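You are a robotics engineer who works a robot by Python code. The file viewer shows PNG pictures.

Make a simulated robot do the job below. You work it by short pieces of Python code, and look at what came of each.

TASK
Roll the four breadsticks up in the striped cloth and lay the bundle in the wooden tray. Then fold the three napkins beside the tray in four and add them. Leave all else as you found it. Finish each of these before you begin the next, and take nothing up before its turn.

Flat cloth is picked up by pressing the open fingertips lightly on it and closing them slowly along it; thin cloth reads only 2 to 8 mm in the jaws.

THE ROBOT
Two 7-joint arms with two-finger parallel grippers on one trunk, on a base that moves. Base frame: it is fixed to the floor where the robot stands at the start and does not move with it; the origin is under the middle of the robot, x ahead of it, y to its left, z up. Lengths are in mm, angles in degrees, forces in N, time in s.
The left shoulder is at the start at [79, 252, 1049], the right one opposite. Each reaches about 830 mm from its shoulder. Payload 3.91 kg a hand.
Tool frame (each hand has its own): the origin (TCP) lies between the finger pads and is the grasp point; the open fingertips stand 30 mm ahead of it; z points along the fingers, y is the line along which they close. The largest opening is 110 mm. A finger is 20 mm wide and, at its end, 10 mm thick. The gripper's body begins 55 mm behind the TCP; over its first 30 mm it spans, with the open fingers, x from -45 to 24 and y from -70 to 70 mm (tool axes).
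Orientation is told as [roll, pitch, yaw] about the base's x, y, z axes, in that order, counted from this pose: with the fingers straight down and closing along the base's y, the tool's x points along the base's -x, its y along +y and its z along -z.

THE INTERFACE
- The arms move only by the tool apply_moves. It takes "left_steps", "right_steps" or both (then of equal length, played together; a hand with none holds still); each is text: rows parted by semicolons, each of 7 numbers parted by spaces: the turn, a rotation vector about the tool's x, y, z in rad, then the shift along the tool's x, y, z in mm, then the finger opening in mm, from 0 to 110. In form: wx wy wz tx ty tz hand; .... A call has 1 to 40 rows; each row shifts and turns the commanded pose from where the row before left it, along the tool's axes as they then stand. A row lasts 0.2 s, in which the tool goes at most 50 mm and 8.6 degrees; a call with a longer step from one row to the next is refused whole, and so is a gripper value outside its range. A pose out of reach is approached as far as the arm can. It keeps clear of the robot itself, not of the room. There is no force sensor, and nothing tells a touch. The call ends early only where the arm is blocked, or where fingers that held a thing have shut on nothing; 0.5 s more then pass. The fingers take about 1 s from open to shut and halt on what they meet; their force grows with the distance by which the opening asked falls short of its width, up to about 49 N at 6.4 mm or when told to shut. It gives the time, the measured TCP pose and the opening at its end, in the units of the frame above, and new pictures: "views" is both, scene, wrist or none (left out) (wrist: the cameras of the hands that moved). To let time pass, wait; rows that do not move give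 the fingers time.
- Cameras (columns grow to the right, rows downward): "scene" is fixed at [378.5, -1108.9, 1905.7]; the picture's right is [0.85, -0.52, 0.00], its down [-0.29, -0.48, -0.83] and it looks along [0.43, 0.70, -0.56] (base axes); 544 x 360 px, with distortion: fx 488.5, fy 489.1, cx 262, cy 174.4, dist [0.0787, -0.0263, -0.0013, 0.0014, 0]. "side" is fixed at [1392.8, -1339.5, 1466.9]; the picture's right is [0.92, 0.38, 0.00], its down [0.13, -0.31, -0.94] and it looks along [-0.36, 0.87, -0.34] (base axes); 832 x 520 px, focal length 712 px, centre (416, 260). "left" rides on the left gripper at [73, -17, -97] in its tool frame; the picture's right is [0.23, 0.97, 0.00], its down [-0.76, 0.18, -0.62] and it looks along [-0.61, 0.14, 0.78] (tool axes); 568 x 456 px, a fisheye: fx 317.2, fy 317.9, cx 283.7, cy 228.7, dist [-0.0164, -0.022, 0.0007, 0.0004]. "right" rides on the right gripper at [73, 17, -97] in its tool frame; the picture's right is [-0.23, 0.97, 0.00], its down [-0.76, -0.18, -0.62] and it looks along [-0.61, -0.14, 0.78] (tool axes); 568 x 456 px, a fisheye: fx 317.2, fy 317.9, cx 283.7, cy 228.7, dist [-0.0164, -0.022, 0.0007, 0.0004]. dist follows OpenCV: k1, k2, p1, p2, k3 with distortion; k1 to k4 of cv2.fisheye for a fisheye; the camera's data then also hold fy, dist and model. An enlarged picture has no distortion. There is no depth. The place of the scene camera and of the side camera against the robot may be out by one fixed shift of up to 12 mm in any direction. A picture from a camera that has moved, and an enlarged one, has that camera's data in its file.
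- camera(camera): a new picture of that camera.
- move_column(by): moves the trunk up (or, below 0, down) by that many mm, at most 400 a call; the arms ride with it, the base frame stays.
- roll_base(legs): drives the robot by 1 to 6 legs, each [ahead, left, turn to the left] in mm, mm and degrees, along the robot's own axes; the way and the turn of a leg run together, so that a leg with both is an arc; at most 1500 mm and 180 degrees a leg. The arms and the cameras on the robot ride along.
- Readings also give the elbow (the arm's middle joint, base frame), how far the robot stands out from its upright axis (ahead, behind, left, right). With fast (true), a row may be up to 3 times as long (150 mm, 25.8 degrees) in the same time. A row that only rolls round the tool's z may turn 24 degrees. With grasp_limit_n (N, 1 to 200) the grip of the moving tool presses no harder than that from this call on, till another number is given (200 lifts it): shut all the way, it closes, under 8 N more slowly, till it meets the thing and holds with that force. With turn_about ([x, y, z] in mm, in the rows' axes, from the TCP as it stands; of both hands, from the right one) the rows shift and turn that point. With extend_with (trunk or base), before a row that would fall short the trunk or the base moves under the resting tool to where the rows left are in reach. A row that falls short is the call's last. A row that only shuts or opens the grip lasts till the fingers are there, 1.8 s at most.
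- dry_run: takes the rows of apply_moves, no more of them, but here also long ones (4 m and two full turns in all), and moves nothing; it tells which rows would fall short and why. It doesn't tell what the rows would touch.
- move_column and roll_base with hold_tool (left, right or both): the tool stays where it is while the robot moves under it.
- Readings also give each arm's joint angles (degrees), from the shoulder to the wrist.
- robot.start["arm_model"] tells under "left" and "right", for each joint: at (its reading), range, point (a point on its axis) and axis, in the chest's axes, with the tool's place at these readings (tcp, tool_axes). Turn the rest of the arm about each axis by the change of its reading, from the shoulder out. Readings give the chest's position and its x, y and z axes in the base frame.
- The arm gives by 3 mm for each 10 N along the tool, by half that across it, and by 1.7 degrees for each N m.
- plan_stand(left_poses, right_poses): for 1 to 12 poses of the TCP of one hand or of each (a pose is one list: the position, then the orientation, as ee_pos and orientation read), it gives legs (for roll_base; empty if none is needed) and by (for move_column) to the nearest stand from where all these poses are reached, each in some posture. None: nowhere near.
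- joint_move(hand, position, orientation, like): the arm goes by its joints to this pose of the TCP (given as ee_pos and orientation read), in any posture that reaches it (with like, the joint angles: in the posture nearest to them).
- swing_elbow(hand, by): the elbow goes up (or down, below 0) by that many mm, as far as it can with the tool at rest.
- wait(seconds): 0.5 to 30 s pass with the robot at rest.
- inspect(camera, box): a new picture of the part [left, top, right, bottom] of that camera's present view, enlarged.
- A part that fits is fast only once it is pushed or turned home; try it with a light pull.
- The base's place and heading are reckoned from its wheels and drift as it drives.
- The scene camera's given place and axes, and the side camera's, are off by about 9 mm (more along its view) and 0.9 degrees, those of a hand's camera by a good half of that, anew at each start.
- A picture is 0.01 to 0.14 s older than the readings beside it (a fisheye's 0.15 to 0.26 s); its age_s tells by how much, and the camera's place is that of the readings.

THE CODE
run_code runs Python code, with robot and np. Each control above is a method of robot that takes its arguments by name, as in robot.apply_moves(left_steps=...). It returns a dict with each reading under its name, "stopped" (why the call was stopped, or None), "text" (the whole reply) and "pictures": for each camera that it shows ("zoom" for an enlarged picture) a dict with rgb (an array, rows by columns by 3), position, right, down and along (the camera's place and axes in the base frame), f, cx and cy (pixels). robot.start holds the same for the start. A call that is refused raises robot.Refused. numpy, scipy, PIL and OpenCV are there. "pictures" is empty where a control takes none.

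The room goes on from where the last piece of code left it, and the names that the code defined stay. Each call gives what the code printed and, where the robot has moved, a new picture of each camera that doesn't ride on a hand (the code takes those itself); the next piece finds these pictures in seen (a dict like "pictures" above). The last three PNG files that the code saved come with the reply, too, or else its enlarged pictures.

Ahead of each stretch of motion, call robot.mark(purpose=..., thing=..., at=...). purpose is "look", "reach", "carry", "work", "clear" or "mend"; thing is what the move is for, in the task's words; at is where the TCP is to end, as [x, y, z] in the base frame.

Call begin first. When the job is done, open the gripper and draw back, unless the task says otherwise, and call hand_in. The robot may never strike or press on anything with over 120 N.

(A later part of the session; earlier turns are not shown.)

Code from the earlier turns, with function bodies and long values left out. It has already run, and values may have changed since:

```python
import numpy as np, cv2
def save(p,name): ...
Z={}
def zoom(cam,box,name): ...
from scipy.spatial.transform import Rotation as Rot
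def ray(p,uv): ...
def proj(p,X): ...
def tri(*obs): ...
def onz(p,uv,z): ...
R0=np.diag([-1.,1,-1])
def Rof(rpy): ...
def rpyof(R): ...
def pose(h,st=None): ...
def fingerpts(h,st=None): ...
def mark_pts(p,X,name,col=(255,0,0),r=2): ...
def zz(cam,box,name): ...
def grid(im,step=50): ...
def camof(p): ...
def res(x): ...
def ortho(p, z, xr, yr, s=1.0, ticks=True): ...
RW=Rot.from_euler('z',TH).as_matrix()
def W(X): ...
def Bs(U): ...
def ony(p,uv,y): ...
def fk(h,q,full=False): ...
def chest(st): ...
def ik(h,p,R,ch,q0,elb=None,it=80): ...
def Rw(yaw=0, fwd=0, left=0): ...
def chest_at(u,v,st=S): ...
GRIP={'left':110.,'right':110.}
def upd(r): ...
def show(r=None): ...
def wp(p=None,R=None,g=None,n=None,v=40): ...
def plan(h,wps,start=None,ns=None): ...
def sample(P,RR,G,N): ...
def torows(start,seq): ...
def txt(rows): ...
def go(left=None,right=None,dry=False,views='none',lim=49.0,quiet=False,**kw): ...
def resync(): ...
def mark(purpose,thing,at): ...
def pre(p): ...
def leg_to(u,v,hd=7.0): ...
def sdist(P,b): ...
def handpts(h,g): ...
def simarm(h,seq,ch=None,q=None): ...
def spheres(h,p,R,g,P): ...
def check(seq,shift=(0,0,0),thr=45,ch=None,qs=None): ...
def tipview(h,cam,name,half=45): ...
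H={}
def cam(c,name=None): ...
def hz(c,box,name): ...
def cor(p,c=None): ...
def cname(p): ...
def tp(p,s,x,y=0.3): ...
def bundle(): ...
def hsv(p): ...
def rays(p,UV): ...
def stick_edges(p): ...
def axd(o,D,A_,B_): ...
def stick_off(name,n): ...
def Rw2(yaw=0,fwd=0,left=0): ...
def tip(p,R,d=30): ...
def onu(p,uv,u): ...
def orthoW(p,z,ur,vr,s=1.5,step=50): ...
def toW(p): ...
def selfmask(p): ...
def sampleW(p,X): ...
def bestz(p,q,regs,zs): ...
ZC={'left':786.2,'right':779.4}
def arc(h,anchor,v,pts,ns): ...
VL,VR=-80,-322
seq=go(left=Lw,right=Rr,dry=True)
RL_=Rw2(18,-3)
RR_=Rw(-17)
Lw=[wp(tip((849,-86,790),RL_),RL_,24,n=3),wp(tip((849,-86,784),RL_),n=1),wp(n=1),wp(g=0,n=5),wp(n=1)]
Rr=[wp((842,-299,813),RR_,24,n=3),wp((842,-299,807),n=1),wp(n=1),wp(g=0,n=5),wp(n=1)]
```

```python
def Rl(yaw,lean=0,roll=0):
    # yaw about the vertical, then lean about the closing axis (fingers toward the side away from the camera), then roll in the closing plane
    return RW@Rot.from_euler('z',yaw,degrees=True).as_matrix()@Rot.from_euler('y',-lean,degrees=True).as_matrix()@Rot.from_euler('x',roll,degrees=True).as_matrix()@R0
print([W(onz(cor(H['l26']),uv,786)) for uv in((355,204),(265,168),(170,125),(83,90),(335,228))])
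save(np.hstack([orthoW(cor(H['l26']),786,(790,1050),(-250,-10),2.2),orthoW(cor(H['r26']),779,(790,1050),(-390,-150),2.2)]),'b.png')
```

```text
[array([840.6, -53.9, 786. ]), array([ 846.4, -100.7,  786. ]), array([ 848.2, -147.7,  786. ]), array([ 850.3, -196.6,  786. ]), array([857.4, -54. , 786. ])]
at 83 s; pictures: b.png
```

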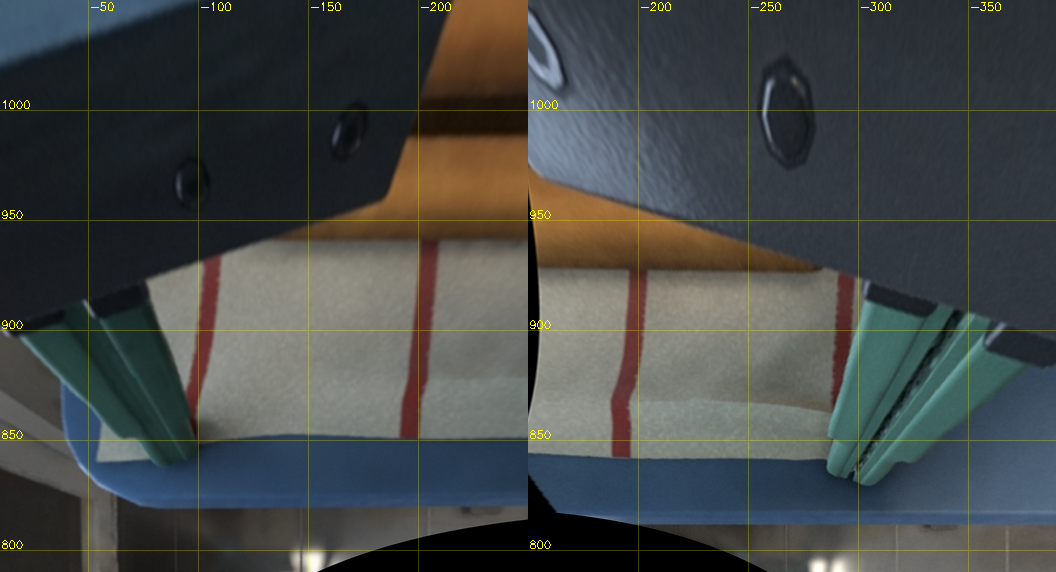

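```python
RL_=Rl(7,-2.5)
Lw=[wp(tip((850,-85,792),RL_),Rl(14,-2.5),n=1),wp(tip((851,-80,792),RL_),RL_,26,n=2),wp(n=1),wp(tip((851,-80,783),RL_),n=2),wp(n=1),wp(tip((852.5,-92,783),RL_),g=0,n=6),wp(n=1)]
mark('mend','striped cloth',Lw[-2]['p'])
r=go(left=Lw)
cam('left','l27');
```

```text
14 rows
left tcp [853.8 -91.1 815.6] z [  -4.   -0. -100.] y [-12.  99.   0.] w 1.9 elb [807.9 211.2 967.9] q [100.  52. -75. 141.  80. -98.  93.] err [-0.   0.7  2.6]
right tcp [ 841.6 -298.6  809.4] z [   0.    0. -100.] y [30. 96.  0.] w 1.6 elb [ 921.  -596.7  997.1] q [ 114.   15.  -92.  126. -100.   92.  -52.] err [-0.4  0.4  2.4]
t 91.0 chest [ 579.5 -287.2 1061.4] 32.9 col [-313.0, 202.0]
at 91 s; pictures: scene, side, l27.png
```

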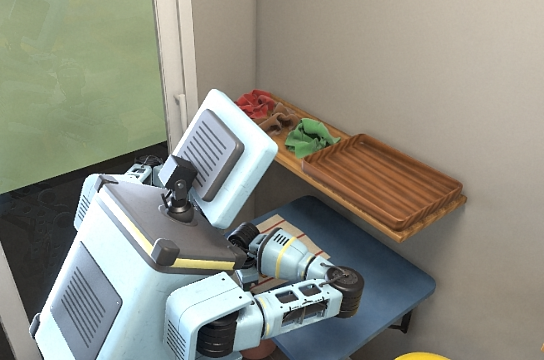

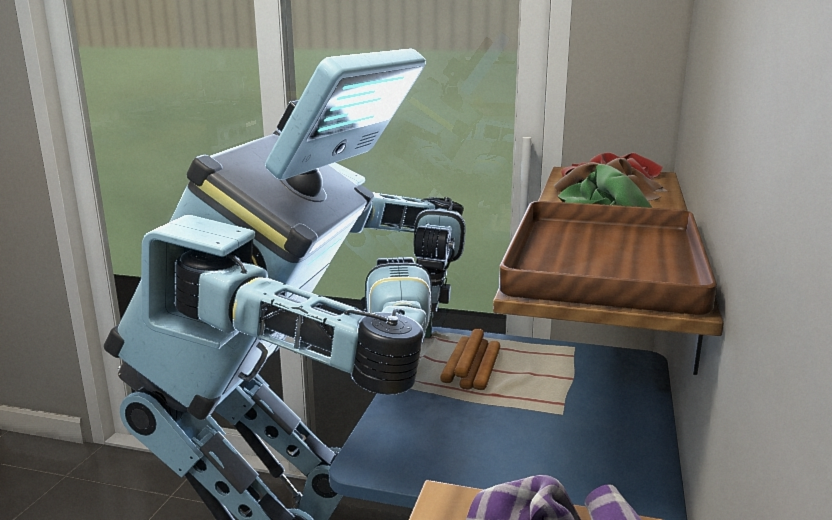

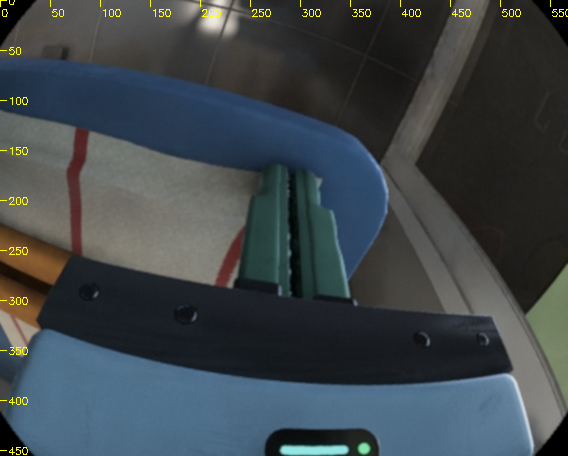

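```python
pts=[(-70,36),(-36,66),(4,70),(38,60),(58,51)]; ns=[2,2,2,2,3]
Lw=arc('left',934,-92,pts,ns); Rr=arc('right',925,-298,pts,ns)
for k,w in enumerate(Lw): w['R']=Rl(7-1.4*(k+1),-2.5)
for k,w in enumerate(Rr): w['R']=Rl(-17+3*(k+1),0)
seq=go(left=Lw,right=Rr,dry=True); check(seq)
mark('work','striped cloth',Rr[-1]['p'])
r=go(left=Lw,right=Rr)
cam('right','r28'); cam('left','l28'); p=zz('side',[415,320,535,415],'zz1'); save(grid(p['rgb']),'a.png')
```

```text
dry 11 rows: every row is in reach
left maxerr 0.5 end q [ 109.   43.  -71.  112.   86. -103.   67.] elb [853. 172. 997.] {'table/finger': (26, 0), 'shelf/wrist': (36, 10)}
right maxerr 0.2 end q [119.  16. -86. 100. -93.  94. -93.] elb [ 924. -600. 1033.] {'table/finger': (20, 0)}
between arms (61, 0, 'body', 'body')
11 rows
left tcp [991.6 -91.2 867.8] z [  -4.    0. -100.] y [  0. 100.   0.] w 2.1 elb [ 853.9  175.2 1006. ] q [ 111.   44.  -74.  112.   87. -101.   67.] err [-0.4  0.8  0.6]
right tcp [ 982.3 -297.7  860.5] z [   0.    0. -100.] y [  3. 100.   0.] w 1.6 elb [ 924.5 -601.3 1033.9] q [120.  16. -86. 101. -93.  93. -93.] err [-0.7  0.3  0.1]
t 93.7 chest [ 579.9 -287.1 1062.2] 32.9 col [-313.0, 202.0]
at 94 s; pictures: scene, side, r28.png, l28.png, a.png
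```

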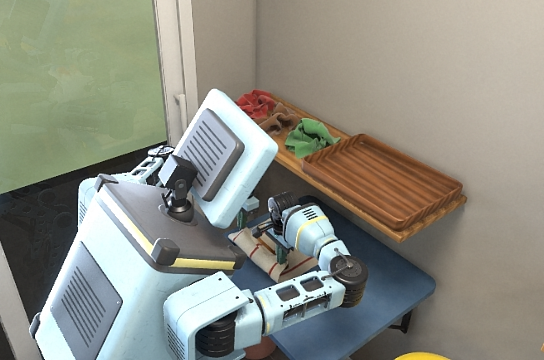

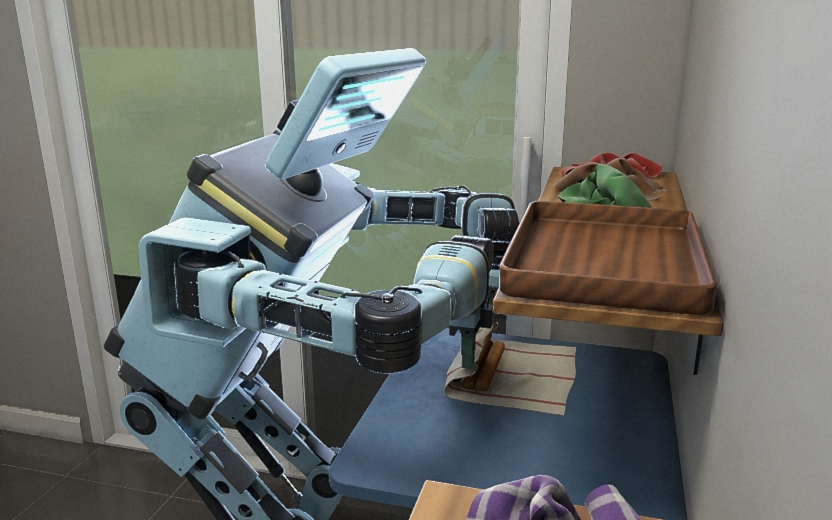

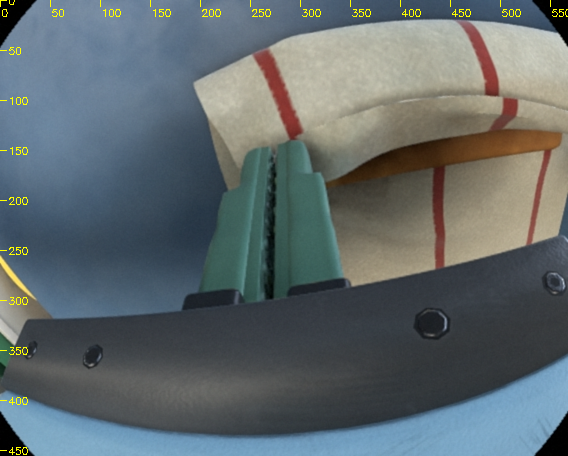

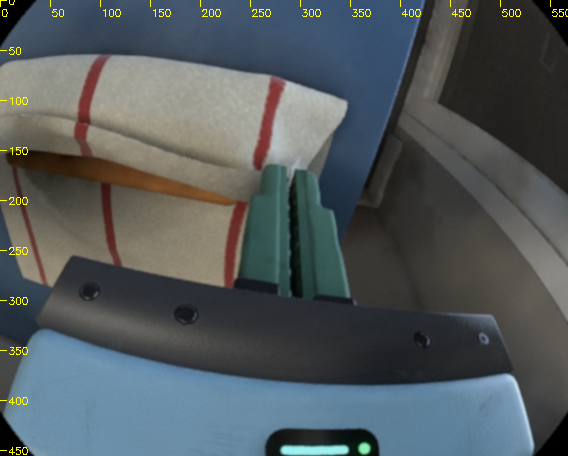

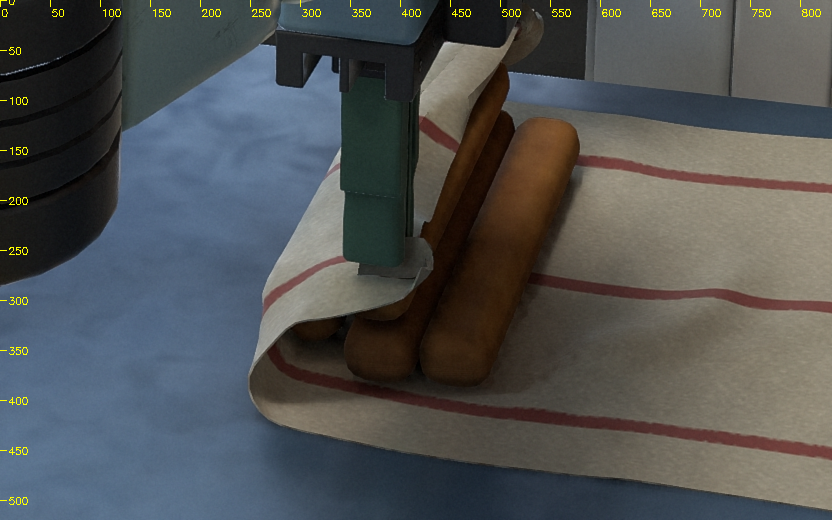

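```python
pts=[(72,48),(84,38)]; ns=[3,3]
Lw=arc('left',934,-92,pts,ns); Rr=arc('right',925,-298,pts,ns)
seq=go(left=Lw,right=Rr,dry=True); check(seq)
mark('work','striped cloth',Rr[-1]['p'])
r=go(left=Lw,right=Rr)
cam('right','r29'); cam('left','l29'); p=zz('side',[415,320,535,415],'zz1'); save(grid(p['rgb']),'a.png')
```

```text
dry 6 rows: every row is in reach
left maxerr 0.1 end q [ 110.   42.  -75.  106.   85. -100.   63.] elb [ 860.  165. 1001.] {'shelf/wrist': (20, 5)}
right maxerr 0.1 end q [119.  15. -87.  95. -94.  92. -98.] elb [ 925. -595. 1029.] {'shelf/wrist': (38, 5), 'table/finger': (40, 5)}
between arms (66, 0, 'body', 'body')
6 rows
left tcp [1017.4  -91.3  856. ] z [  -4.    0. -100.] y [ -0. 100.   0.] w 1.9 elb [ 860.3  164.4 1000.9] q [ 110.   42.  -75.  106.   85. -100.   63.] err [-0.6  0.7  1.8]
right tcp [1008.8 -298.3  851.3] z [   0.    0. -100.] y [  3. 100.   0.] w 1.6 elb [ 925.5 -595.2 1030. ] q [119.  15. -87.  95. -94.  92. -98.] err [-0.2 -0.3  3.9]
t 95.9 chest [ 579.2 -287.  1062.4] 32.9 col [-313.0, 202.0]
at 96 s; pictures: scene, side, r29.png, l29.png, a.png
```

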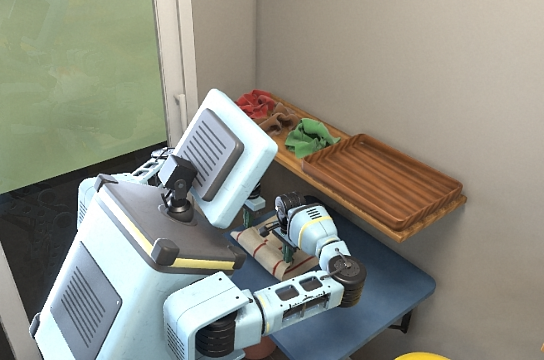

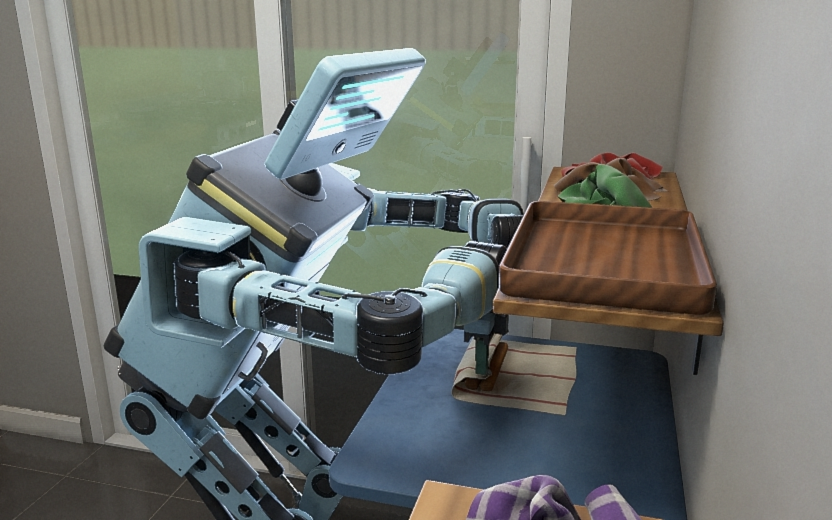

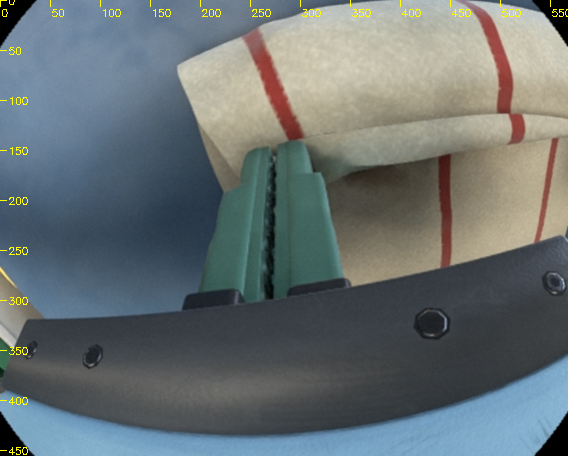

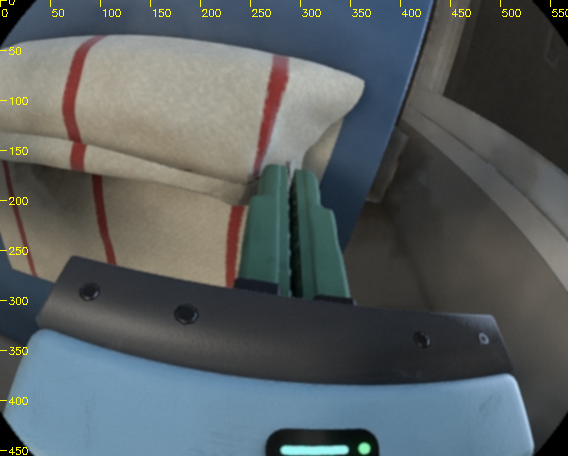

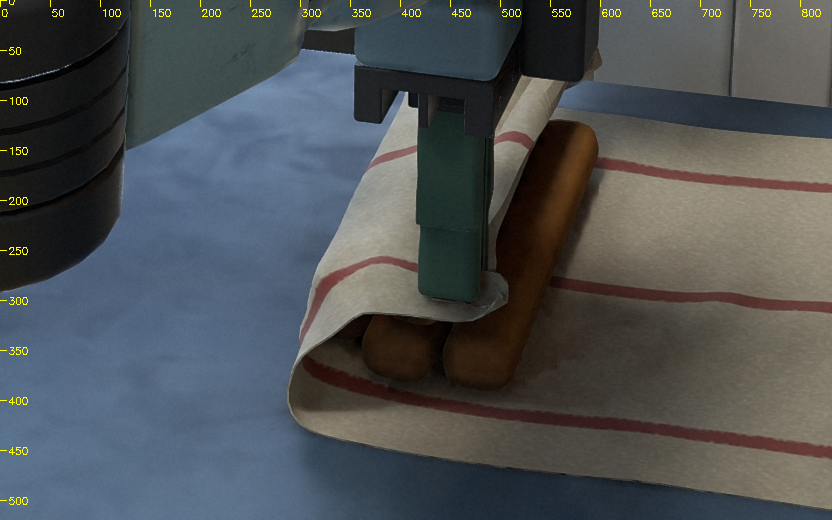

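```python
Lw=[wp((1018,-92,858),n=1),wp(g=20,n=3),wp((1014,-92,874),Rl(0,6),n=3)]
Rr=[wp((1009,-298,853.5),n=1),wp(g=20,n=3),wp((1007,-298,869),Rl(-1,6),n=3)]
seq=go(left=Lw,right=Rr,dry=True); check(seq)
mark('clear','striped cloth',Rr[-1]['p'])
r=go(left=Lw,right=Rr)
cam('right','r30'); cam('left','l30'); p=zz('side',[430,320,600,425],'zz1'); save(grid(p['rgb']),'a.png')
```

```text
dry 7 rows: every row is in reach
left maxerr 0.3 end q [112.  44. -74. 113.  80. -98.  67.] elb [ 852.  177. 1009.] {'shelf/wrist': (18, 3)}
right maxerr 0.1 end q [121.  15. -87.  99. -97.  92. -95.] elb [ 924. -600. 1044.] {'shelf/wrist': (34, 0)}
between arms (66, 6, 'body', 'body')
7 rows
left tcp [1013.3  -91.2  874.2] z [ 10.   0. -99.] y [ -0. 100.   0.] w 20.1 elb [ 852.   177.5 1011.9] q [112.  45. -75. 114.  80. -98.  67.] err [-0.7  0.8  0.2]
right tcp [1006.7 -298.5  869.3] z [  10.   -0. -100.] y [  2. 100.  -0.] w 20.1 elb [ 924.9 -599.  1043. ] q [121.  15. -87.  99. -97.  92. -96.] err [-0.3 -0.5  0.3]
t 98.4 chest [ 580.  -287.3 1062.4] 32.9 col [-313.0, 202.0]
at 98 s; pictures: scene, side, r30.png, l30.png, a.png
```

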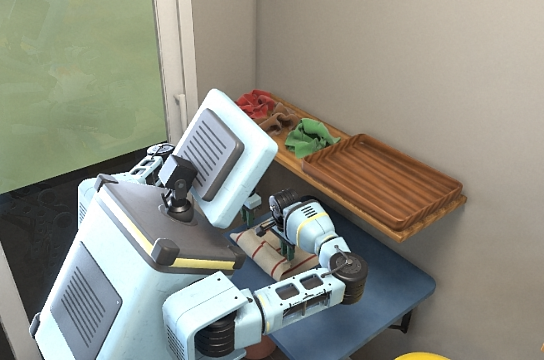

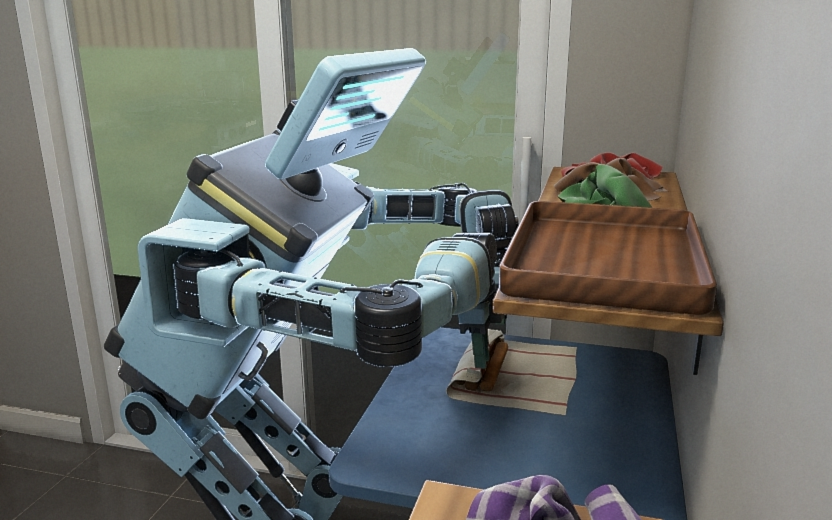

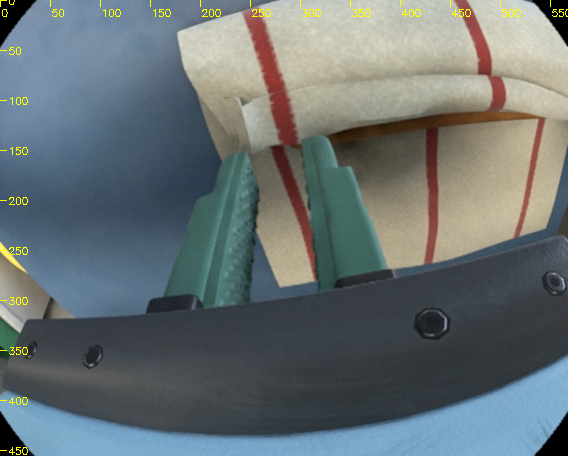

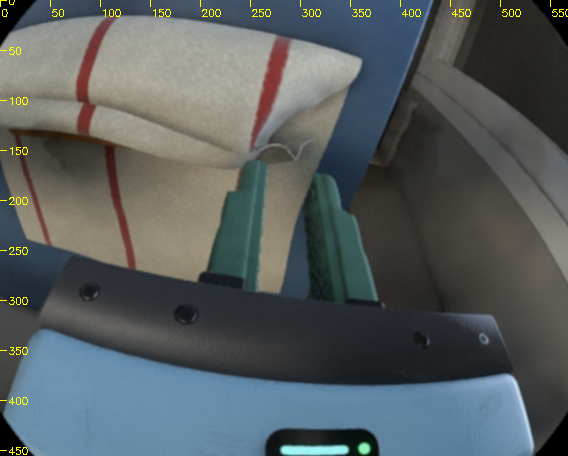

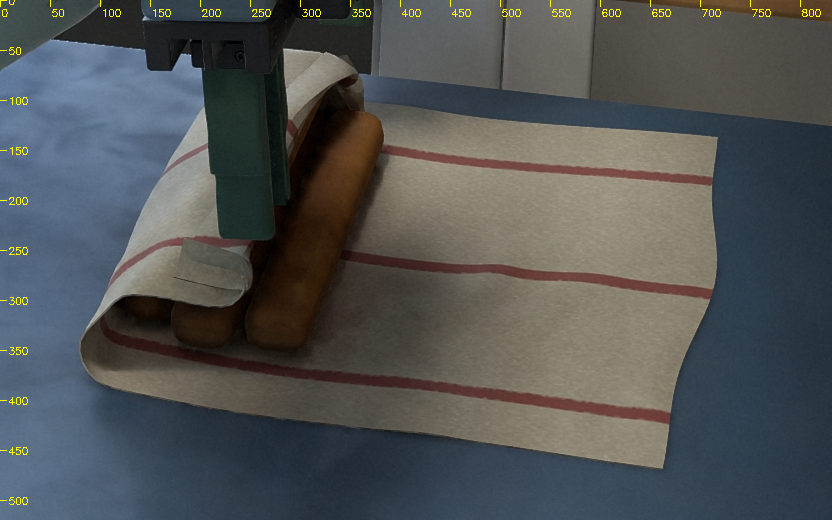

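```python
p=cor(Z['zz1']); print('side',[W(onz(p,uv,785)) for uv in((717,137),(712,181),(712,294),(669,418),(663,468),(345,256),(80,345))])
print('right',[W(onz(cor(H['r30']),uv,779)) for uv in((280,287),(317,281),(428,264),(518,238),(546,228),(256,215))])
print('left',[W(onz(cor(H['l30']),uv,786)) for uv in((133,268),(47,244),(26,238),(283,280),(295,215))])
RB=Rl(0,14)
Lw=[wp(tip((1060,-90,836),Rl(0,22)),Rl(0,22),26,n=3),wp(tip((1168,-88,802),RB),RB,n=4)]
Rr=[wp(tip((1052,-305,830),Rl(0,22)),Rl(0,22),26,n=3),wp(tip((1160,-312,795),RB),RB,n=4)]
seq=go(left=Lw,right=Rr,dry=True); check(seq)
```

```text
side [array([1182.9,  -61.7,  785. ]), array([1183.2, -106. ,  785. ]), array([1188.7, -208.4,  785. ]), array([1178.3, -311.3,  785. ]), array([1178.6, -348. ,  785. ]), array([1040.2, -215.6,  785. ]), array([ 950.6, -316.3,  785. ])]
right [array([1171.2, -339.5,  779. ]), array([1171.8, -305.6,  779. ]), array([1180.6, -201.4,  779. ]), array([1176.3,  -96.8,  779. ]), array([1173.5,  -55.2,  779. ]), array([1082.5, -333.7,  779. ])]
left [array([1193.7, -212.4,  786. ]), array([1190.6, -325.9,  786. ]), array([1191.2, -362.2,  786. ]), array([1165.9,  -62.4,  786. ]), array([1084.3,  -71.6,  786. ])]
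dry 7 rows: every row is in reach
left maxerr 0.1 end q [111.  33. -78.  82.  69. -85.  48.] elb [888. 121. 999.] {'shelf/wrist': (16, 5), 'table/finger': (23, 6), 'shelf/forearm': (26, 6)}
right maxerr 0.1 end q [ 119.    9.  -91.   69. -106.   80. -118.] elb [ 929. -564. 1026.] {'table/finger': (16, 6), 'shelf/wrist': (24, 5), 'shelf/forearm': (26, 6)}
between arms (69, 0, 'body', 'body')
at 98 s; pictures: scene, side
```

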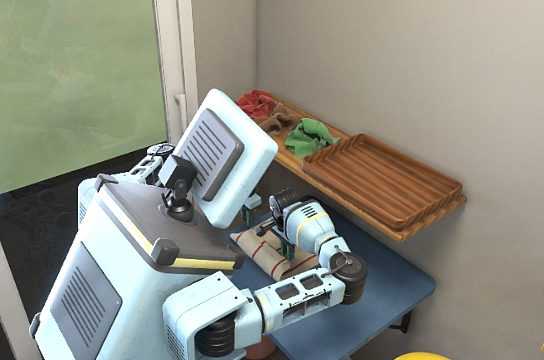

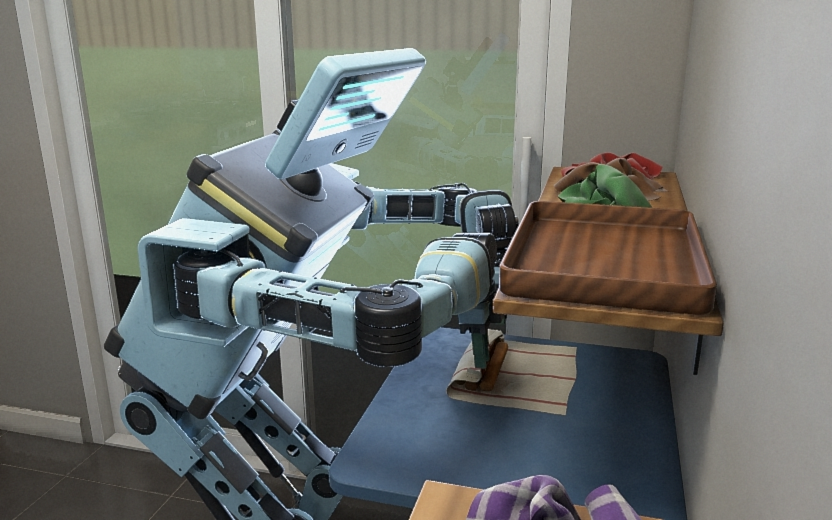

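```python
RB=Rl(0,5); Rm=Rl(0,22); Rm2=Rl(0,17)
Lw=[wp(tip((1062,-90,834),Rm),Rm,26,n=3),wp(tip((1135,-85,800),Rm2),Rm2,n=3),wp(tip((1177,-82,792),RB),RB,n=3)]
Rr=[wp(tip((1054,-305,828),Rm),Rm,26,n=3),wp(tip((1125,-315,793),Rm2),Rm2,n=3),wp(tip((1165,-318,785),RB),RB,n=3)]
seq=go(left=Lw,right=Rr,dry=True); check(seq)
mark('reach','striped cloth',Rr[-1]['p'])
r=go(left=Lw,right=Rr)
cam('right','r31'); cam('left','l31')
save(np.hstack([orthoW(cor(H['l31']),786,(1020,1220),(-230,-20),2.5),orthoW(cor(H['r31']),779,(1020,1220),(-380,-170),2.5)]),'b.png')
```

```text
dry 9 rows: every row is in reach
left maxerr 0.0 end q [112.  27. -78.  68.  76. -89.  40.] elb [ 903.   91. 1002.] {'shelf/wrist': (29, 8), 'table/finger': (14, 8), 'shelf/forearm': (29, 8)}
right maxerr 0.0 end q [ 118.    5.  -89.   56.  -98.   84. -129.] elb [ 929. -537. 1022.] {'table/finger': (7, 8), 'shelf/wrist': (36, 8), 'shelf/forearm': (24, 8)}
between arms (69, 0, 'body', 'body')
9 rows
left tcp [1174.4  -81.4  821.8] z [   9.    0. -100.] y [  0. 100.   0.] w 27.1 elb [901.7  90.7 998.9] q [112.  27. -77.  68.  75. -90.  39.] err [ 0.   0.6 -0.1]
right tcp [1162.3 -318.2  815. ] z [   8.    0. -100.] y [  0. 100.   0.] w 27.1 elb [ 929.5 -537.4 1020. ] q [ 118.    5.  -89.   56.  -98.   84. -129.] err [-0.1 -0.2  0.1]
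t 100.6 chest [ 580.  -287.2 1062. ] 32.9 col [-313.0, 202.0]
at 101 s; pictures: scene, side, r31.png, l31.png, b.png
```

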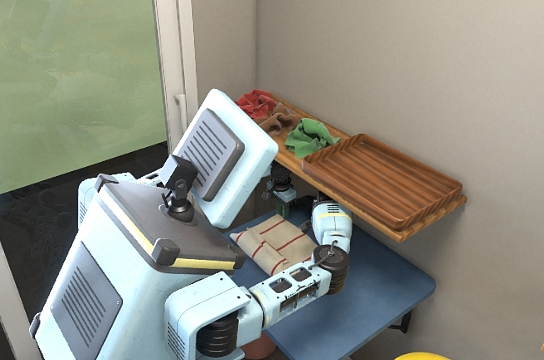

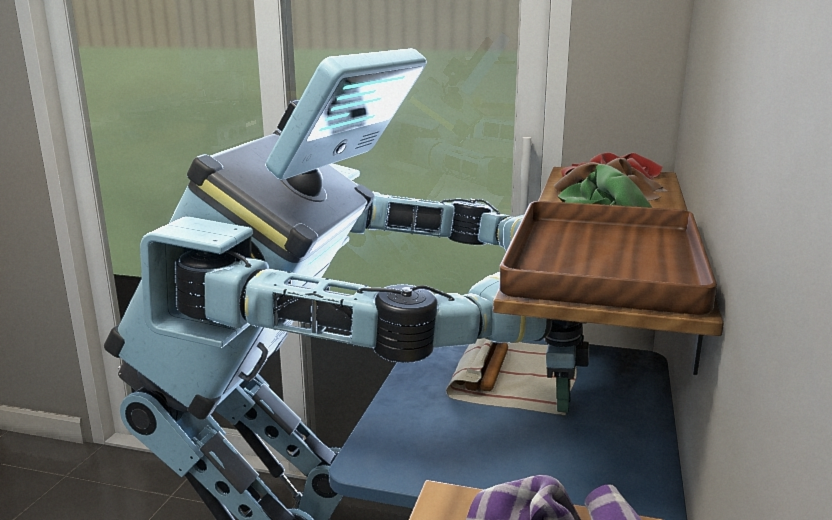

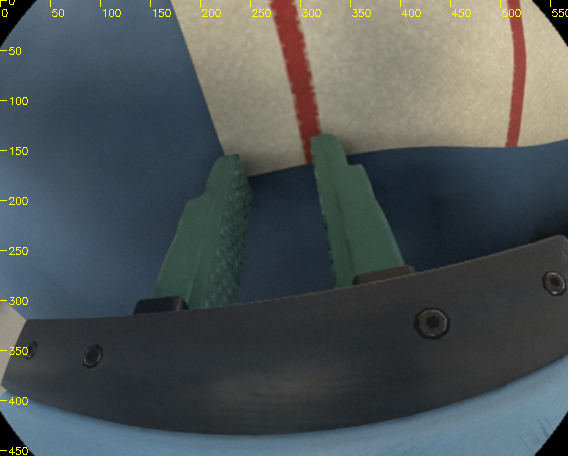

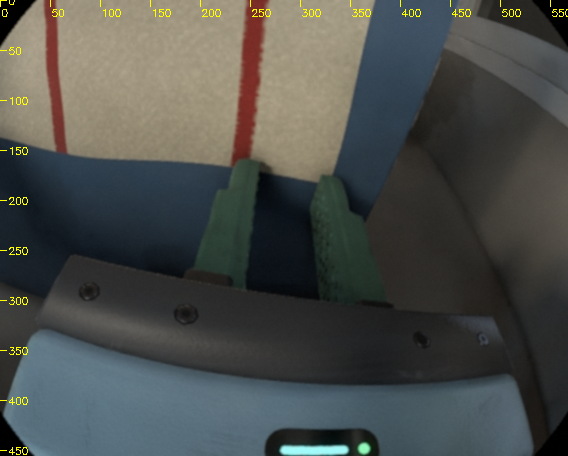

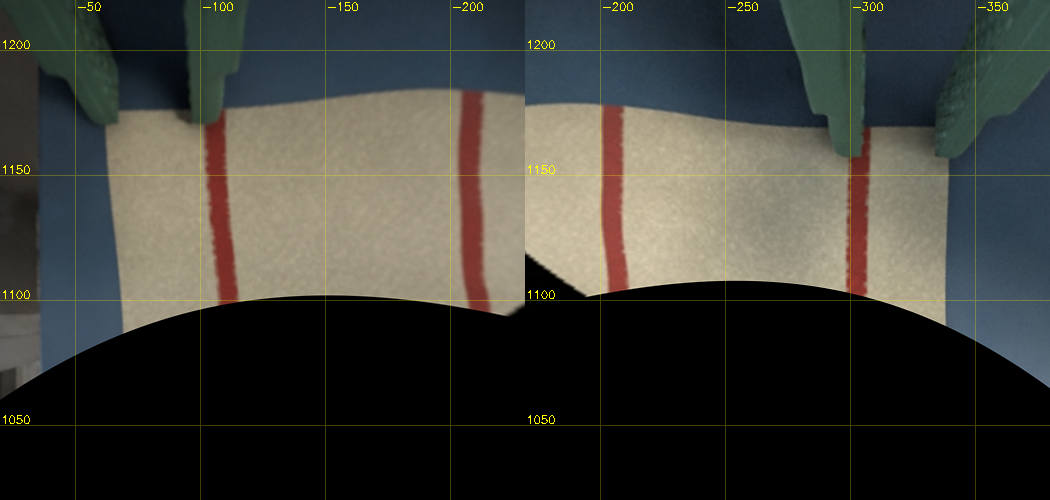

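```python
r=go(left=[wp(tip((1170,-85,790),RB),n=1),wp(tip((1170,-85,783.5),RB),n=2)],right=[wp(tip((1163,-316.5,783),RB),n=1),wp(tip((1163,-316.5,777),RB),n=2)])
```

```text
3 rows
left tcp [1167.2  -84.4  817.3] z [   9.    0. -100.] y [ -0. 100.   0.] w 24.3 elb [899.4  95.2 993.8] q [111.  28. -77.  71.  74. -90.  41.] err [-0.2  0.6  3.9]
right tcp [1159.8 -316.6  809.4] z [   9.   -0. -100.] y [  0. 100.   0.] w 24.1 elb [ 928.5 -537.2 1016.8] q [ 117.    5.  -89.   56.  -99.   84. -128.] err [-0.6 -0.1  2.5]
t 101.7 chest [ 579.2 -287.4 1062.1] 32.9 col [-313.0, 202.0]
at 102 s; pictures: scene, side
```

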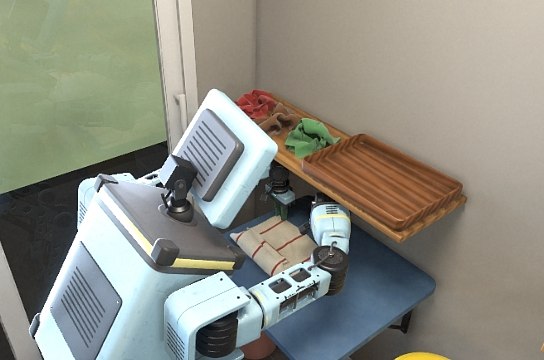

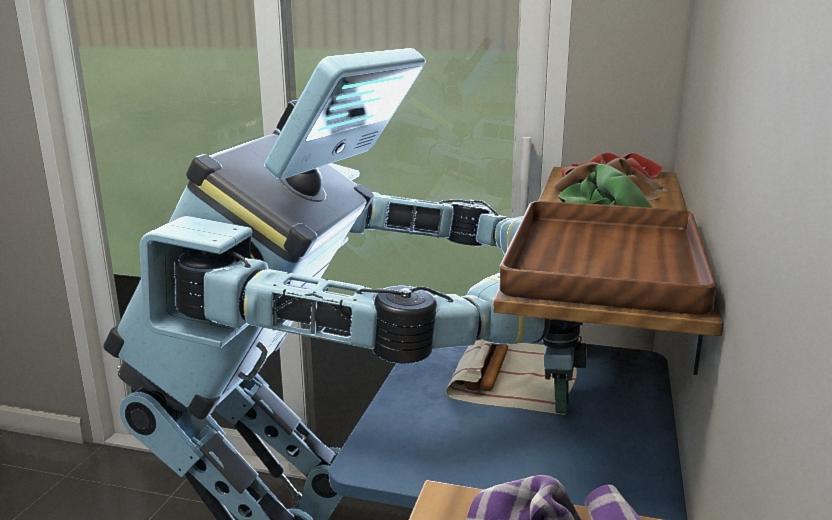

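```python
GRIP['left']=GRIP['right']=24.
r=go(left=[wp(tip((1170,-96,784),RB),g=0,n=6),wp(n=1)],right=[wp(tip((1163,-305.5,776.5),RB),g=0,n=6),wp(n=1)])
cam('right','r32'); cam('left','l32');
```

```text
7 rows
left tcp [1166.9  -95.1  817.6] z [   9.    0. -100.] y [ -1. 100.   0.] w 1.6 elb [902.7  89.8 998.1] q [112.  27. -78.  70.  75. -89.  42.] err [-0.5  0.9  3.7]
right tcp [1160.  -306.2  809.4] z [   9.   -0. -100.] y [  0. 100.   0.] w 1.3 elb [ 928.8 -525.9 1017. ] q [ 117.    3.  -89.   54.  -99.   84. -129.] err [-0.3 -0.7  3. ]
t 103.7 chest [ 579.3 -287.3 1061.9] 32.9 col [-313.0, 202.0]
at 104 s; pictures: scene, side, r32.png, l32.png
```

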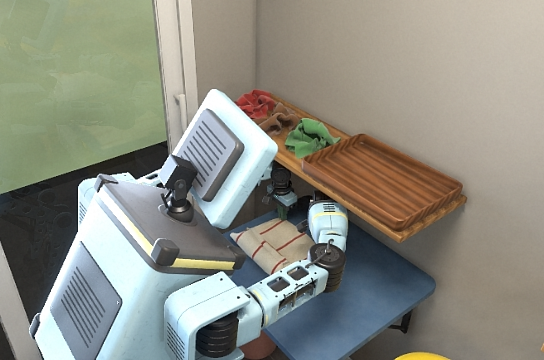

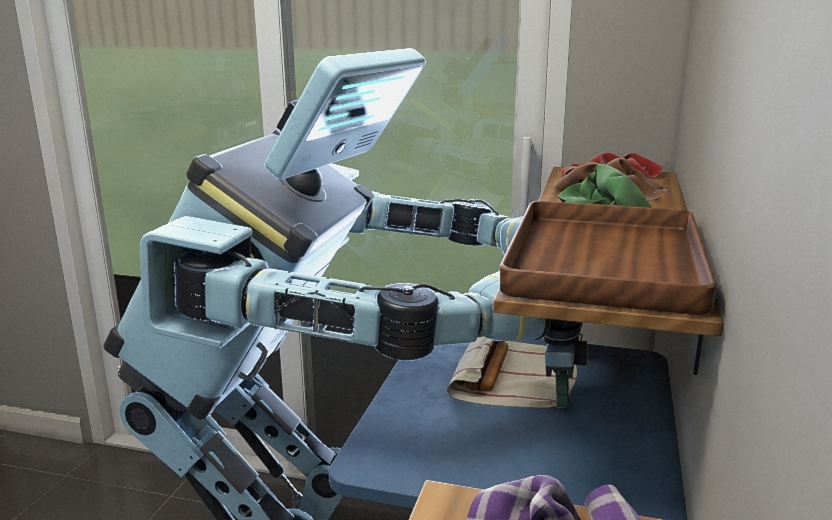

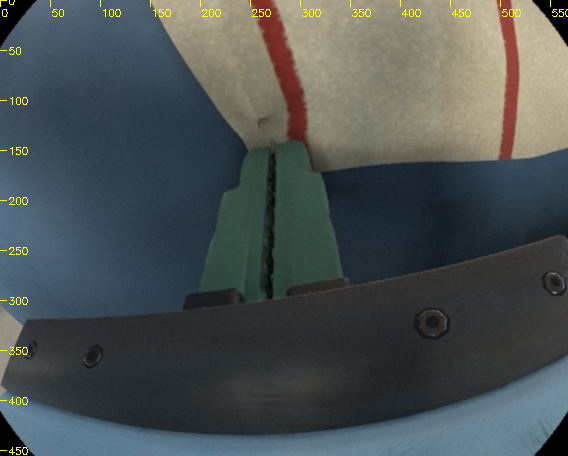

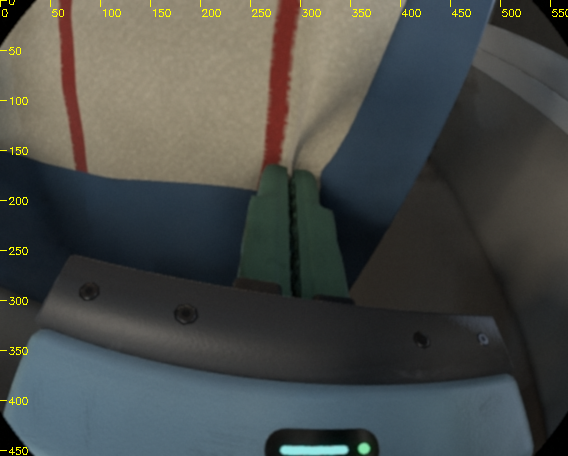

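```python
def arcl(h,anchor,v,pts,ns,yaw=0):
    return [wp(tip((anchor+du,v,ZC[h]+dz),Rl(yaw,th)),Rl(yaw,th),n=n) for (du,dz,th),n in zip(pts,ns)]
pts=[(120,20,18),(86,62,28),(35,100,28),(-25,100,24),(-68,72,20),(-88,44,18)]; ns=[2,2,2,2,2,3]
Lw=arcl('left',1038,-96,pts,ns); Rr=arcl('right',1031,-306,pts,ns)
seq=go(left=Lw,right=Rr,dry=True); check(seq)
```

```text
dry 13 rows: every row is in reach
left maxerr 0.3 end q [110.  51. -78. 137.  67. -95.  83.] elb [ 824.  205. 1004.] {'shelf/wrist': (15, 2), 'shelf/forearm': (32, 1), 'table/finger': (14, 0)}
right maxerr 0.3 end q [ 122.   17.  -93.  122. -110.   93.  -76.] elb [ 922. -611. 1044.] {'shelf/wrist': (24, 2), 'shelf/forearm': (29, 1), 'table/finger': (7, 0)}
between arms (70, 0, 'body', 'body')
at 104 s; pictures: scene, side
```

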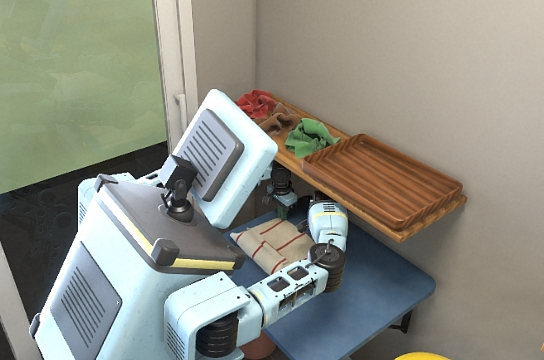

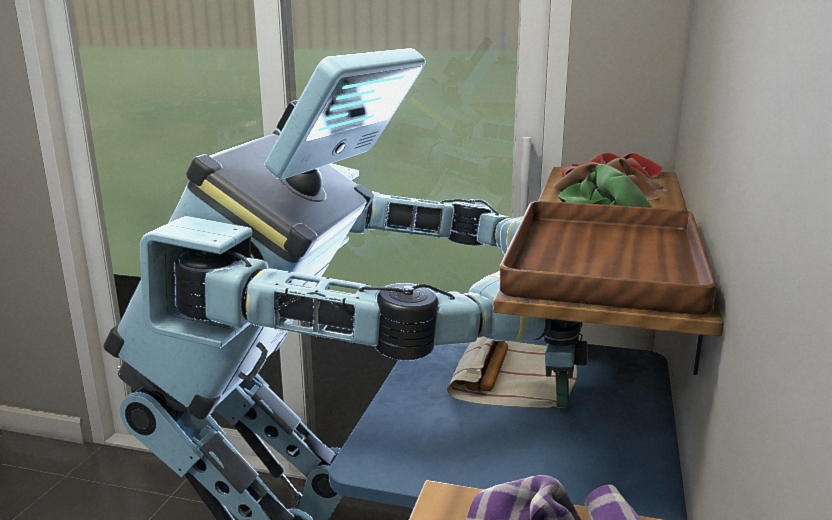

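```python
pts=[(112,14,18),(74,52,30),(30,98,28),(-25,100,24),(-68,72,20),(-88,44,18)]; ns=[2,2,2,2,2,3]
Lw=arcl('left',1038,-96,pts,ns); Rr=arcl('right',1031,-306,pts,ns)
seq=go(left=Lw,right=Rr,dry=True); check(seq)
mark('work','striped cloth',Rr[-1]['p'])
r=go(left=Lw,right=Rr)
cam('right','r33'); cam('left','l33'); p=zz('side',[415,320,535,415],'zz1'); save(grid(p['rgb']),'a.png')
```

```text
dry 13 rows: every row is in reach
left maxerr 0.3 end q [110.  51. -78. 137.  67. -95.  83.] elb [ 824.  205. 1004.] {'shelf/wrist': (31, 2), 'shelf/forearm': (35, 0), 'table/finger': (11, 0)}
right maxerr 0.3 end q [ 122.   17.  -92.  122. -110.   93.  -76.] elb [ 922. -611. 1044.] {'shelf/wrist': (37, 1), 'shelf/forearm': (35, 0), 'table/finger': (4, 0)}
between arms (71, 12, 'body', 'body')
13 rows
left tcp [941.1 -95.6 858.1] z [ 31.  -0. -95.] y [  0. 100.  -0.] w 1.6 elb [ 824.   205.  1000.9] q [109.  51. -77. 137.  67. -95.  83.] err [ 0.3  0.4 -0.6]
right tcp [ 933.9 -306.3  852. ] z [ 31.   0. -95.] y [ -0. 100.   0.] w 1.3 elb [ 922.5 -611.  1046.3] q [ 122.   18.  -93.  122. -110.   92.  -76.] err [ 0.2 -0.3  0.1]
t 106.7 chest [ 580.1 -287.3 1062.1] 32.9 col [-313.0, 202.0]
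at 107 s; pictures: scene, side, r33.png, l33.png, a.png
```

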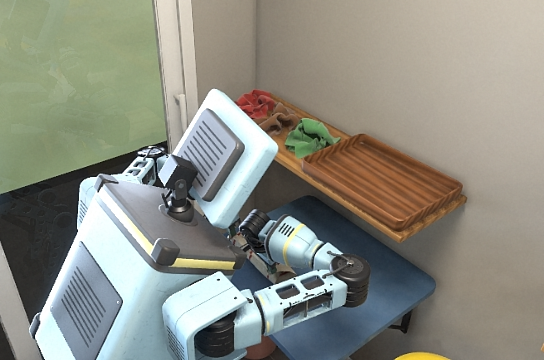

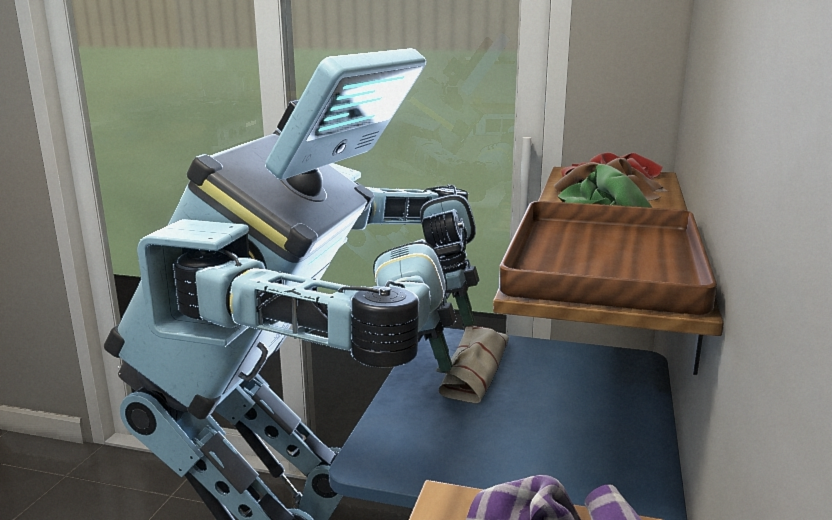

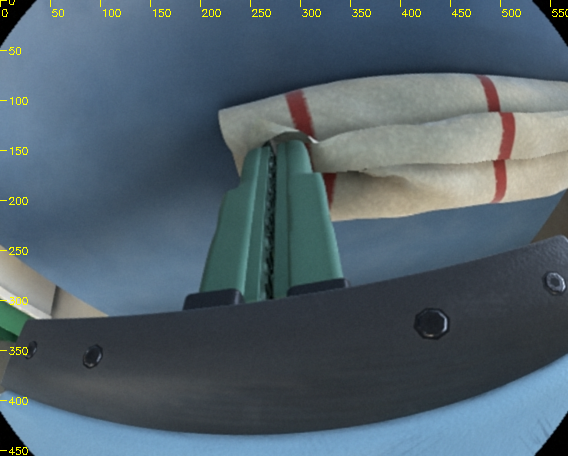

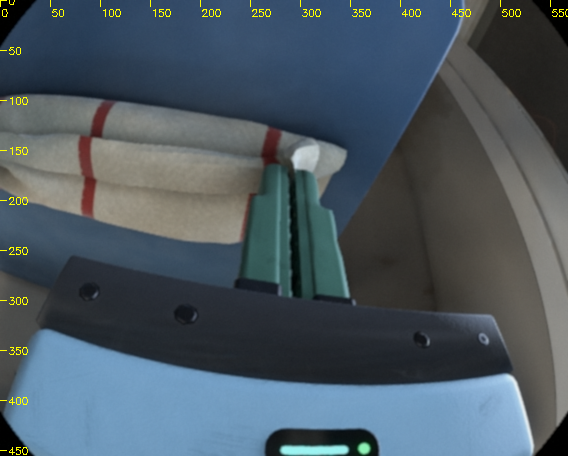

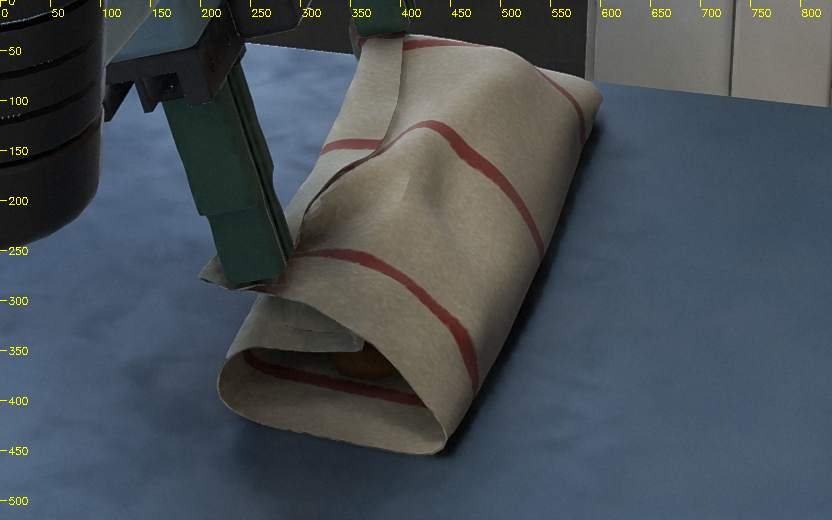

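```python
print('right',[W(onz(cor(H['r33']),uv,790)) for uv in((219,110),(295,91),(400,77),(482,75),(550,78))],[W(onz(cor(H['r33']),uv,822)) for uv in((506,113),(504,160),(400,128),(400,163))])
print('left',[W(onz(cor(H['l33']),uv,797)) for uv in((347,152),(274,127),(190,110),(108,100),(20,95))],[W(onz(cor(H['l33']),uv,829)) for uv in((85,135),(87,178),(180,146),(180,190))])
p=cor(Z['zz1'])
def onv(p,uv,v):
    o,d=ray(p,uv); o,d=W(o),W(d); return o+d*(v-o[1])/d[1]
print([onv(p,uv,-210) for uv in((322,153),(382,146),(428,123),(480,165),(541,255))])
print([onv(p,uv,-340) for uv in((218,385),(250,430),(432,455),(445,435),(410,385))])
```

```text
right [array([ 931.2, -329.7,  790. ]), array([ 931.2, -294.2,  790. ]), array([ 932.6, -245.3,  790. ]), array([ 934.4, -198.5,  790. ]), array([ 934.8, -142.9,  790. ])] [array([ 933.5, -205.2,  822. ]), array([ 964.8, -196. ,  822. ]), array([ 935.6, -257. ,  822. ]), array([ 955.7, -255.9,  822. ])]
left [array([949.5, -65.4, 797. ]), array([ 944.1, -107.1,  797. ]), array([ 942.7, -151.9,  797. ]), array([ 942. , -201.7,  797. ]), array([ 939.5, -277.2,  797. ])] [array([ 939.6, -197.7,  829. ]), array([ 973.5, -206.6,  829. ]), array([ 938.4, -146.8,  829. ]), array([ 969.7, -148.3,  829. ])]
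[array([ 949.9, -210. ,  823.8]), array([ 972.6, -210. ,  829.6]), array([ 989.6, -210. ,  841.2]), array([1009.5, -210. ,  826.6]), array([1033.6, -210. ,  792.8])]
[array([ 941.2, -340. ,  795.5]), array([ 952.8, -340. ,  779.6]), array([1016.8, -340. ,  779.7]), array([1021. , -340. ,  788.2]), array([1008.4, -340. ,  805.6])]
at 107 s; pictures: none, as the robot has not moved
```

```python
pts=[(-97,33,18),(-102,22,18)]; ns=[2,2]
Lw=arcl('left',1038,-96,pts,ns); Rr=arcl('right',1031,-306,pts,ns)
mark('work','striped cloth',Rr[-1]['p'])
r=go(left=Lw,right=Rr)
p=zz('side',[415,320,535,415],'zz1'); save(grid(p['rgb']),'a.png'); cam('right','r34'); cam('left','l34');
```

```text
4 rows
left tcp [925.2 -95.8 839.9] z [ 32.  -0. -95.] y [  0. 100.  -0.] w 1.6 elb [818.6 207.7 990. ] q [106.  52. -79. 140.  63. -95.  85.] err [-1.5  0.2  3.2]
right tcp [ 918.4 -305.7  831.8] z [ 31.   0. -95.] y [ -0. 100.   0.] w 1.3 elb [ 922.8 -607.9 1032.8] q [ 120.   17.  -95.  124. -113.   92.  -73.] err [-1.3  0.3  1.9]
t 108.2 chest [ 579.3 -287.  1062. ] 32.9 col [-313.0, 202.0]
at 109 s; pictures: scene, side, a.png, r34.png, l34.png
```

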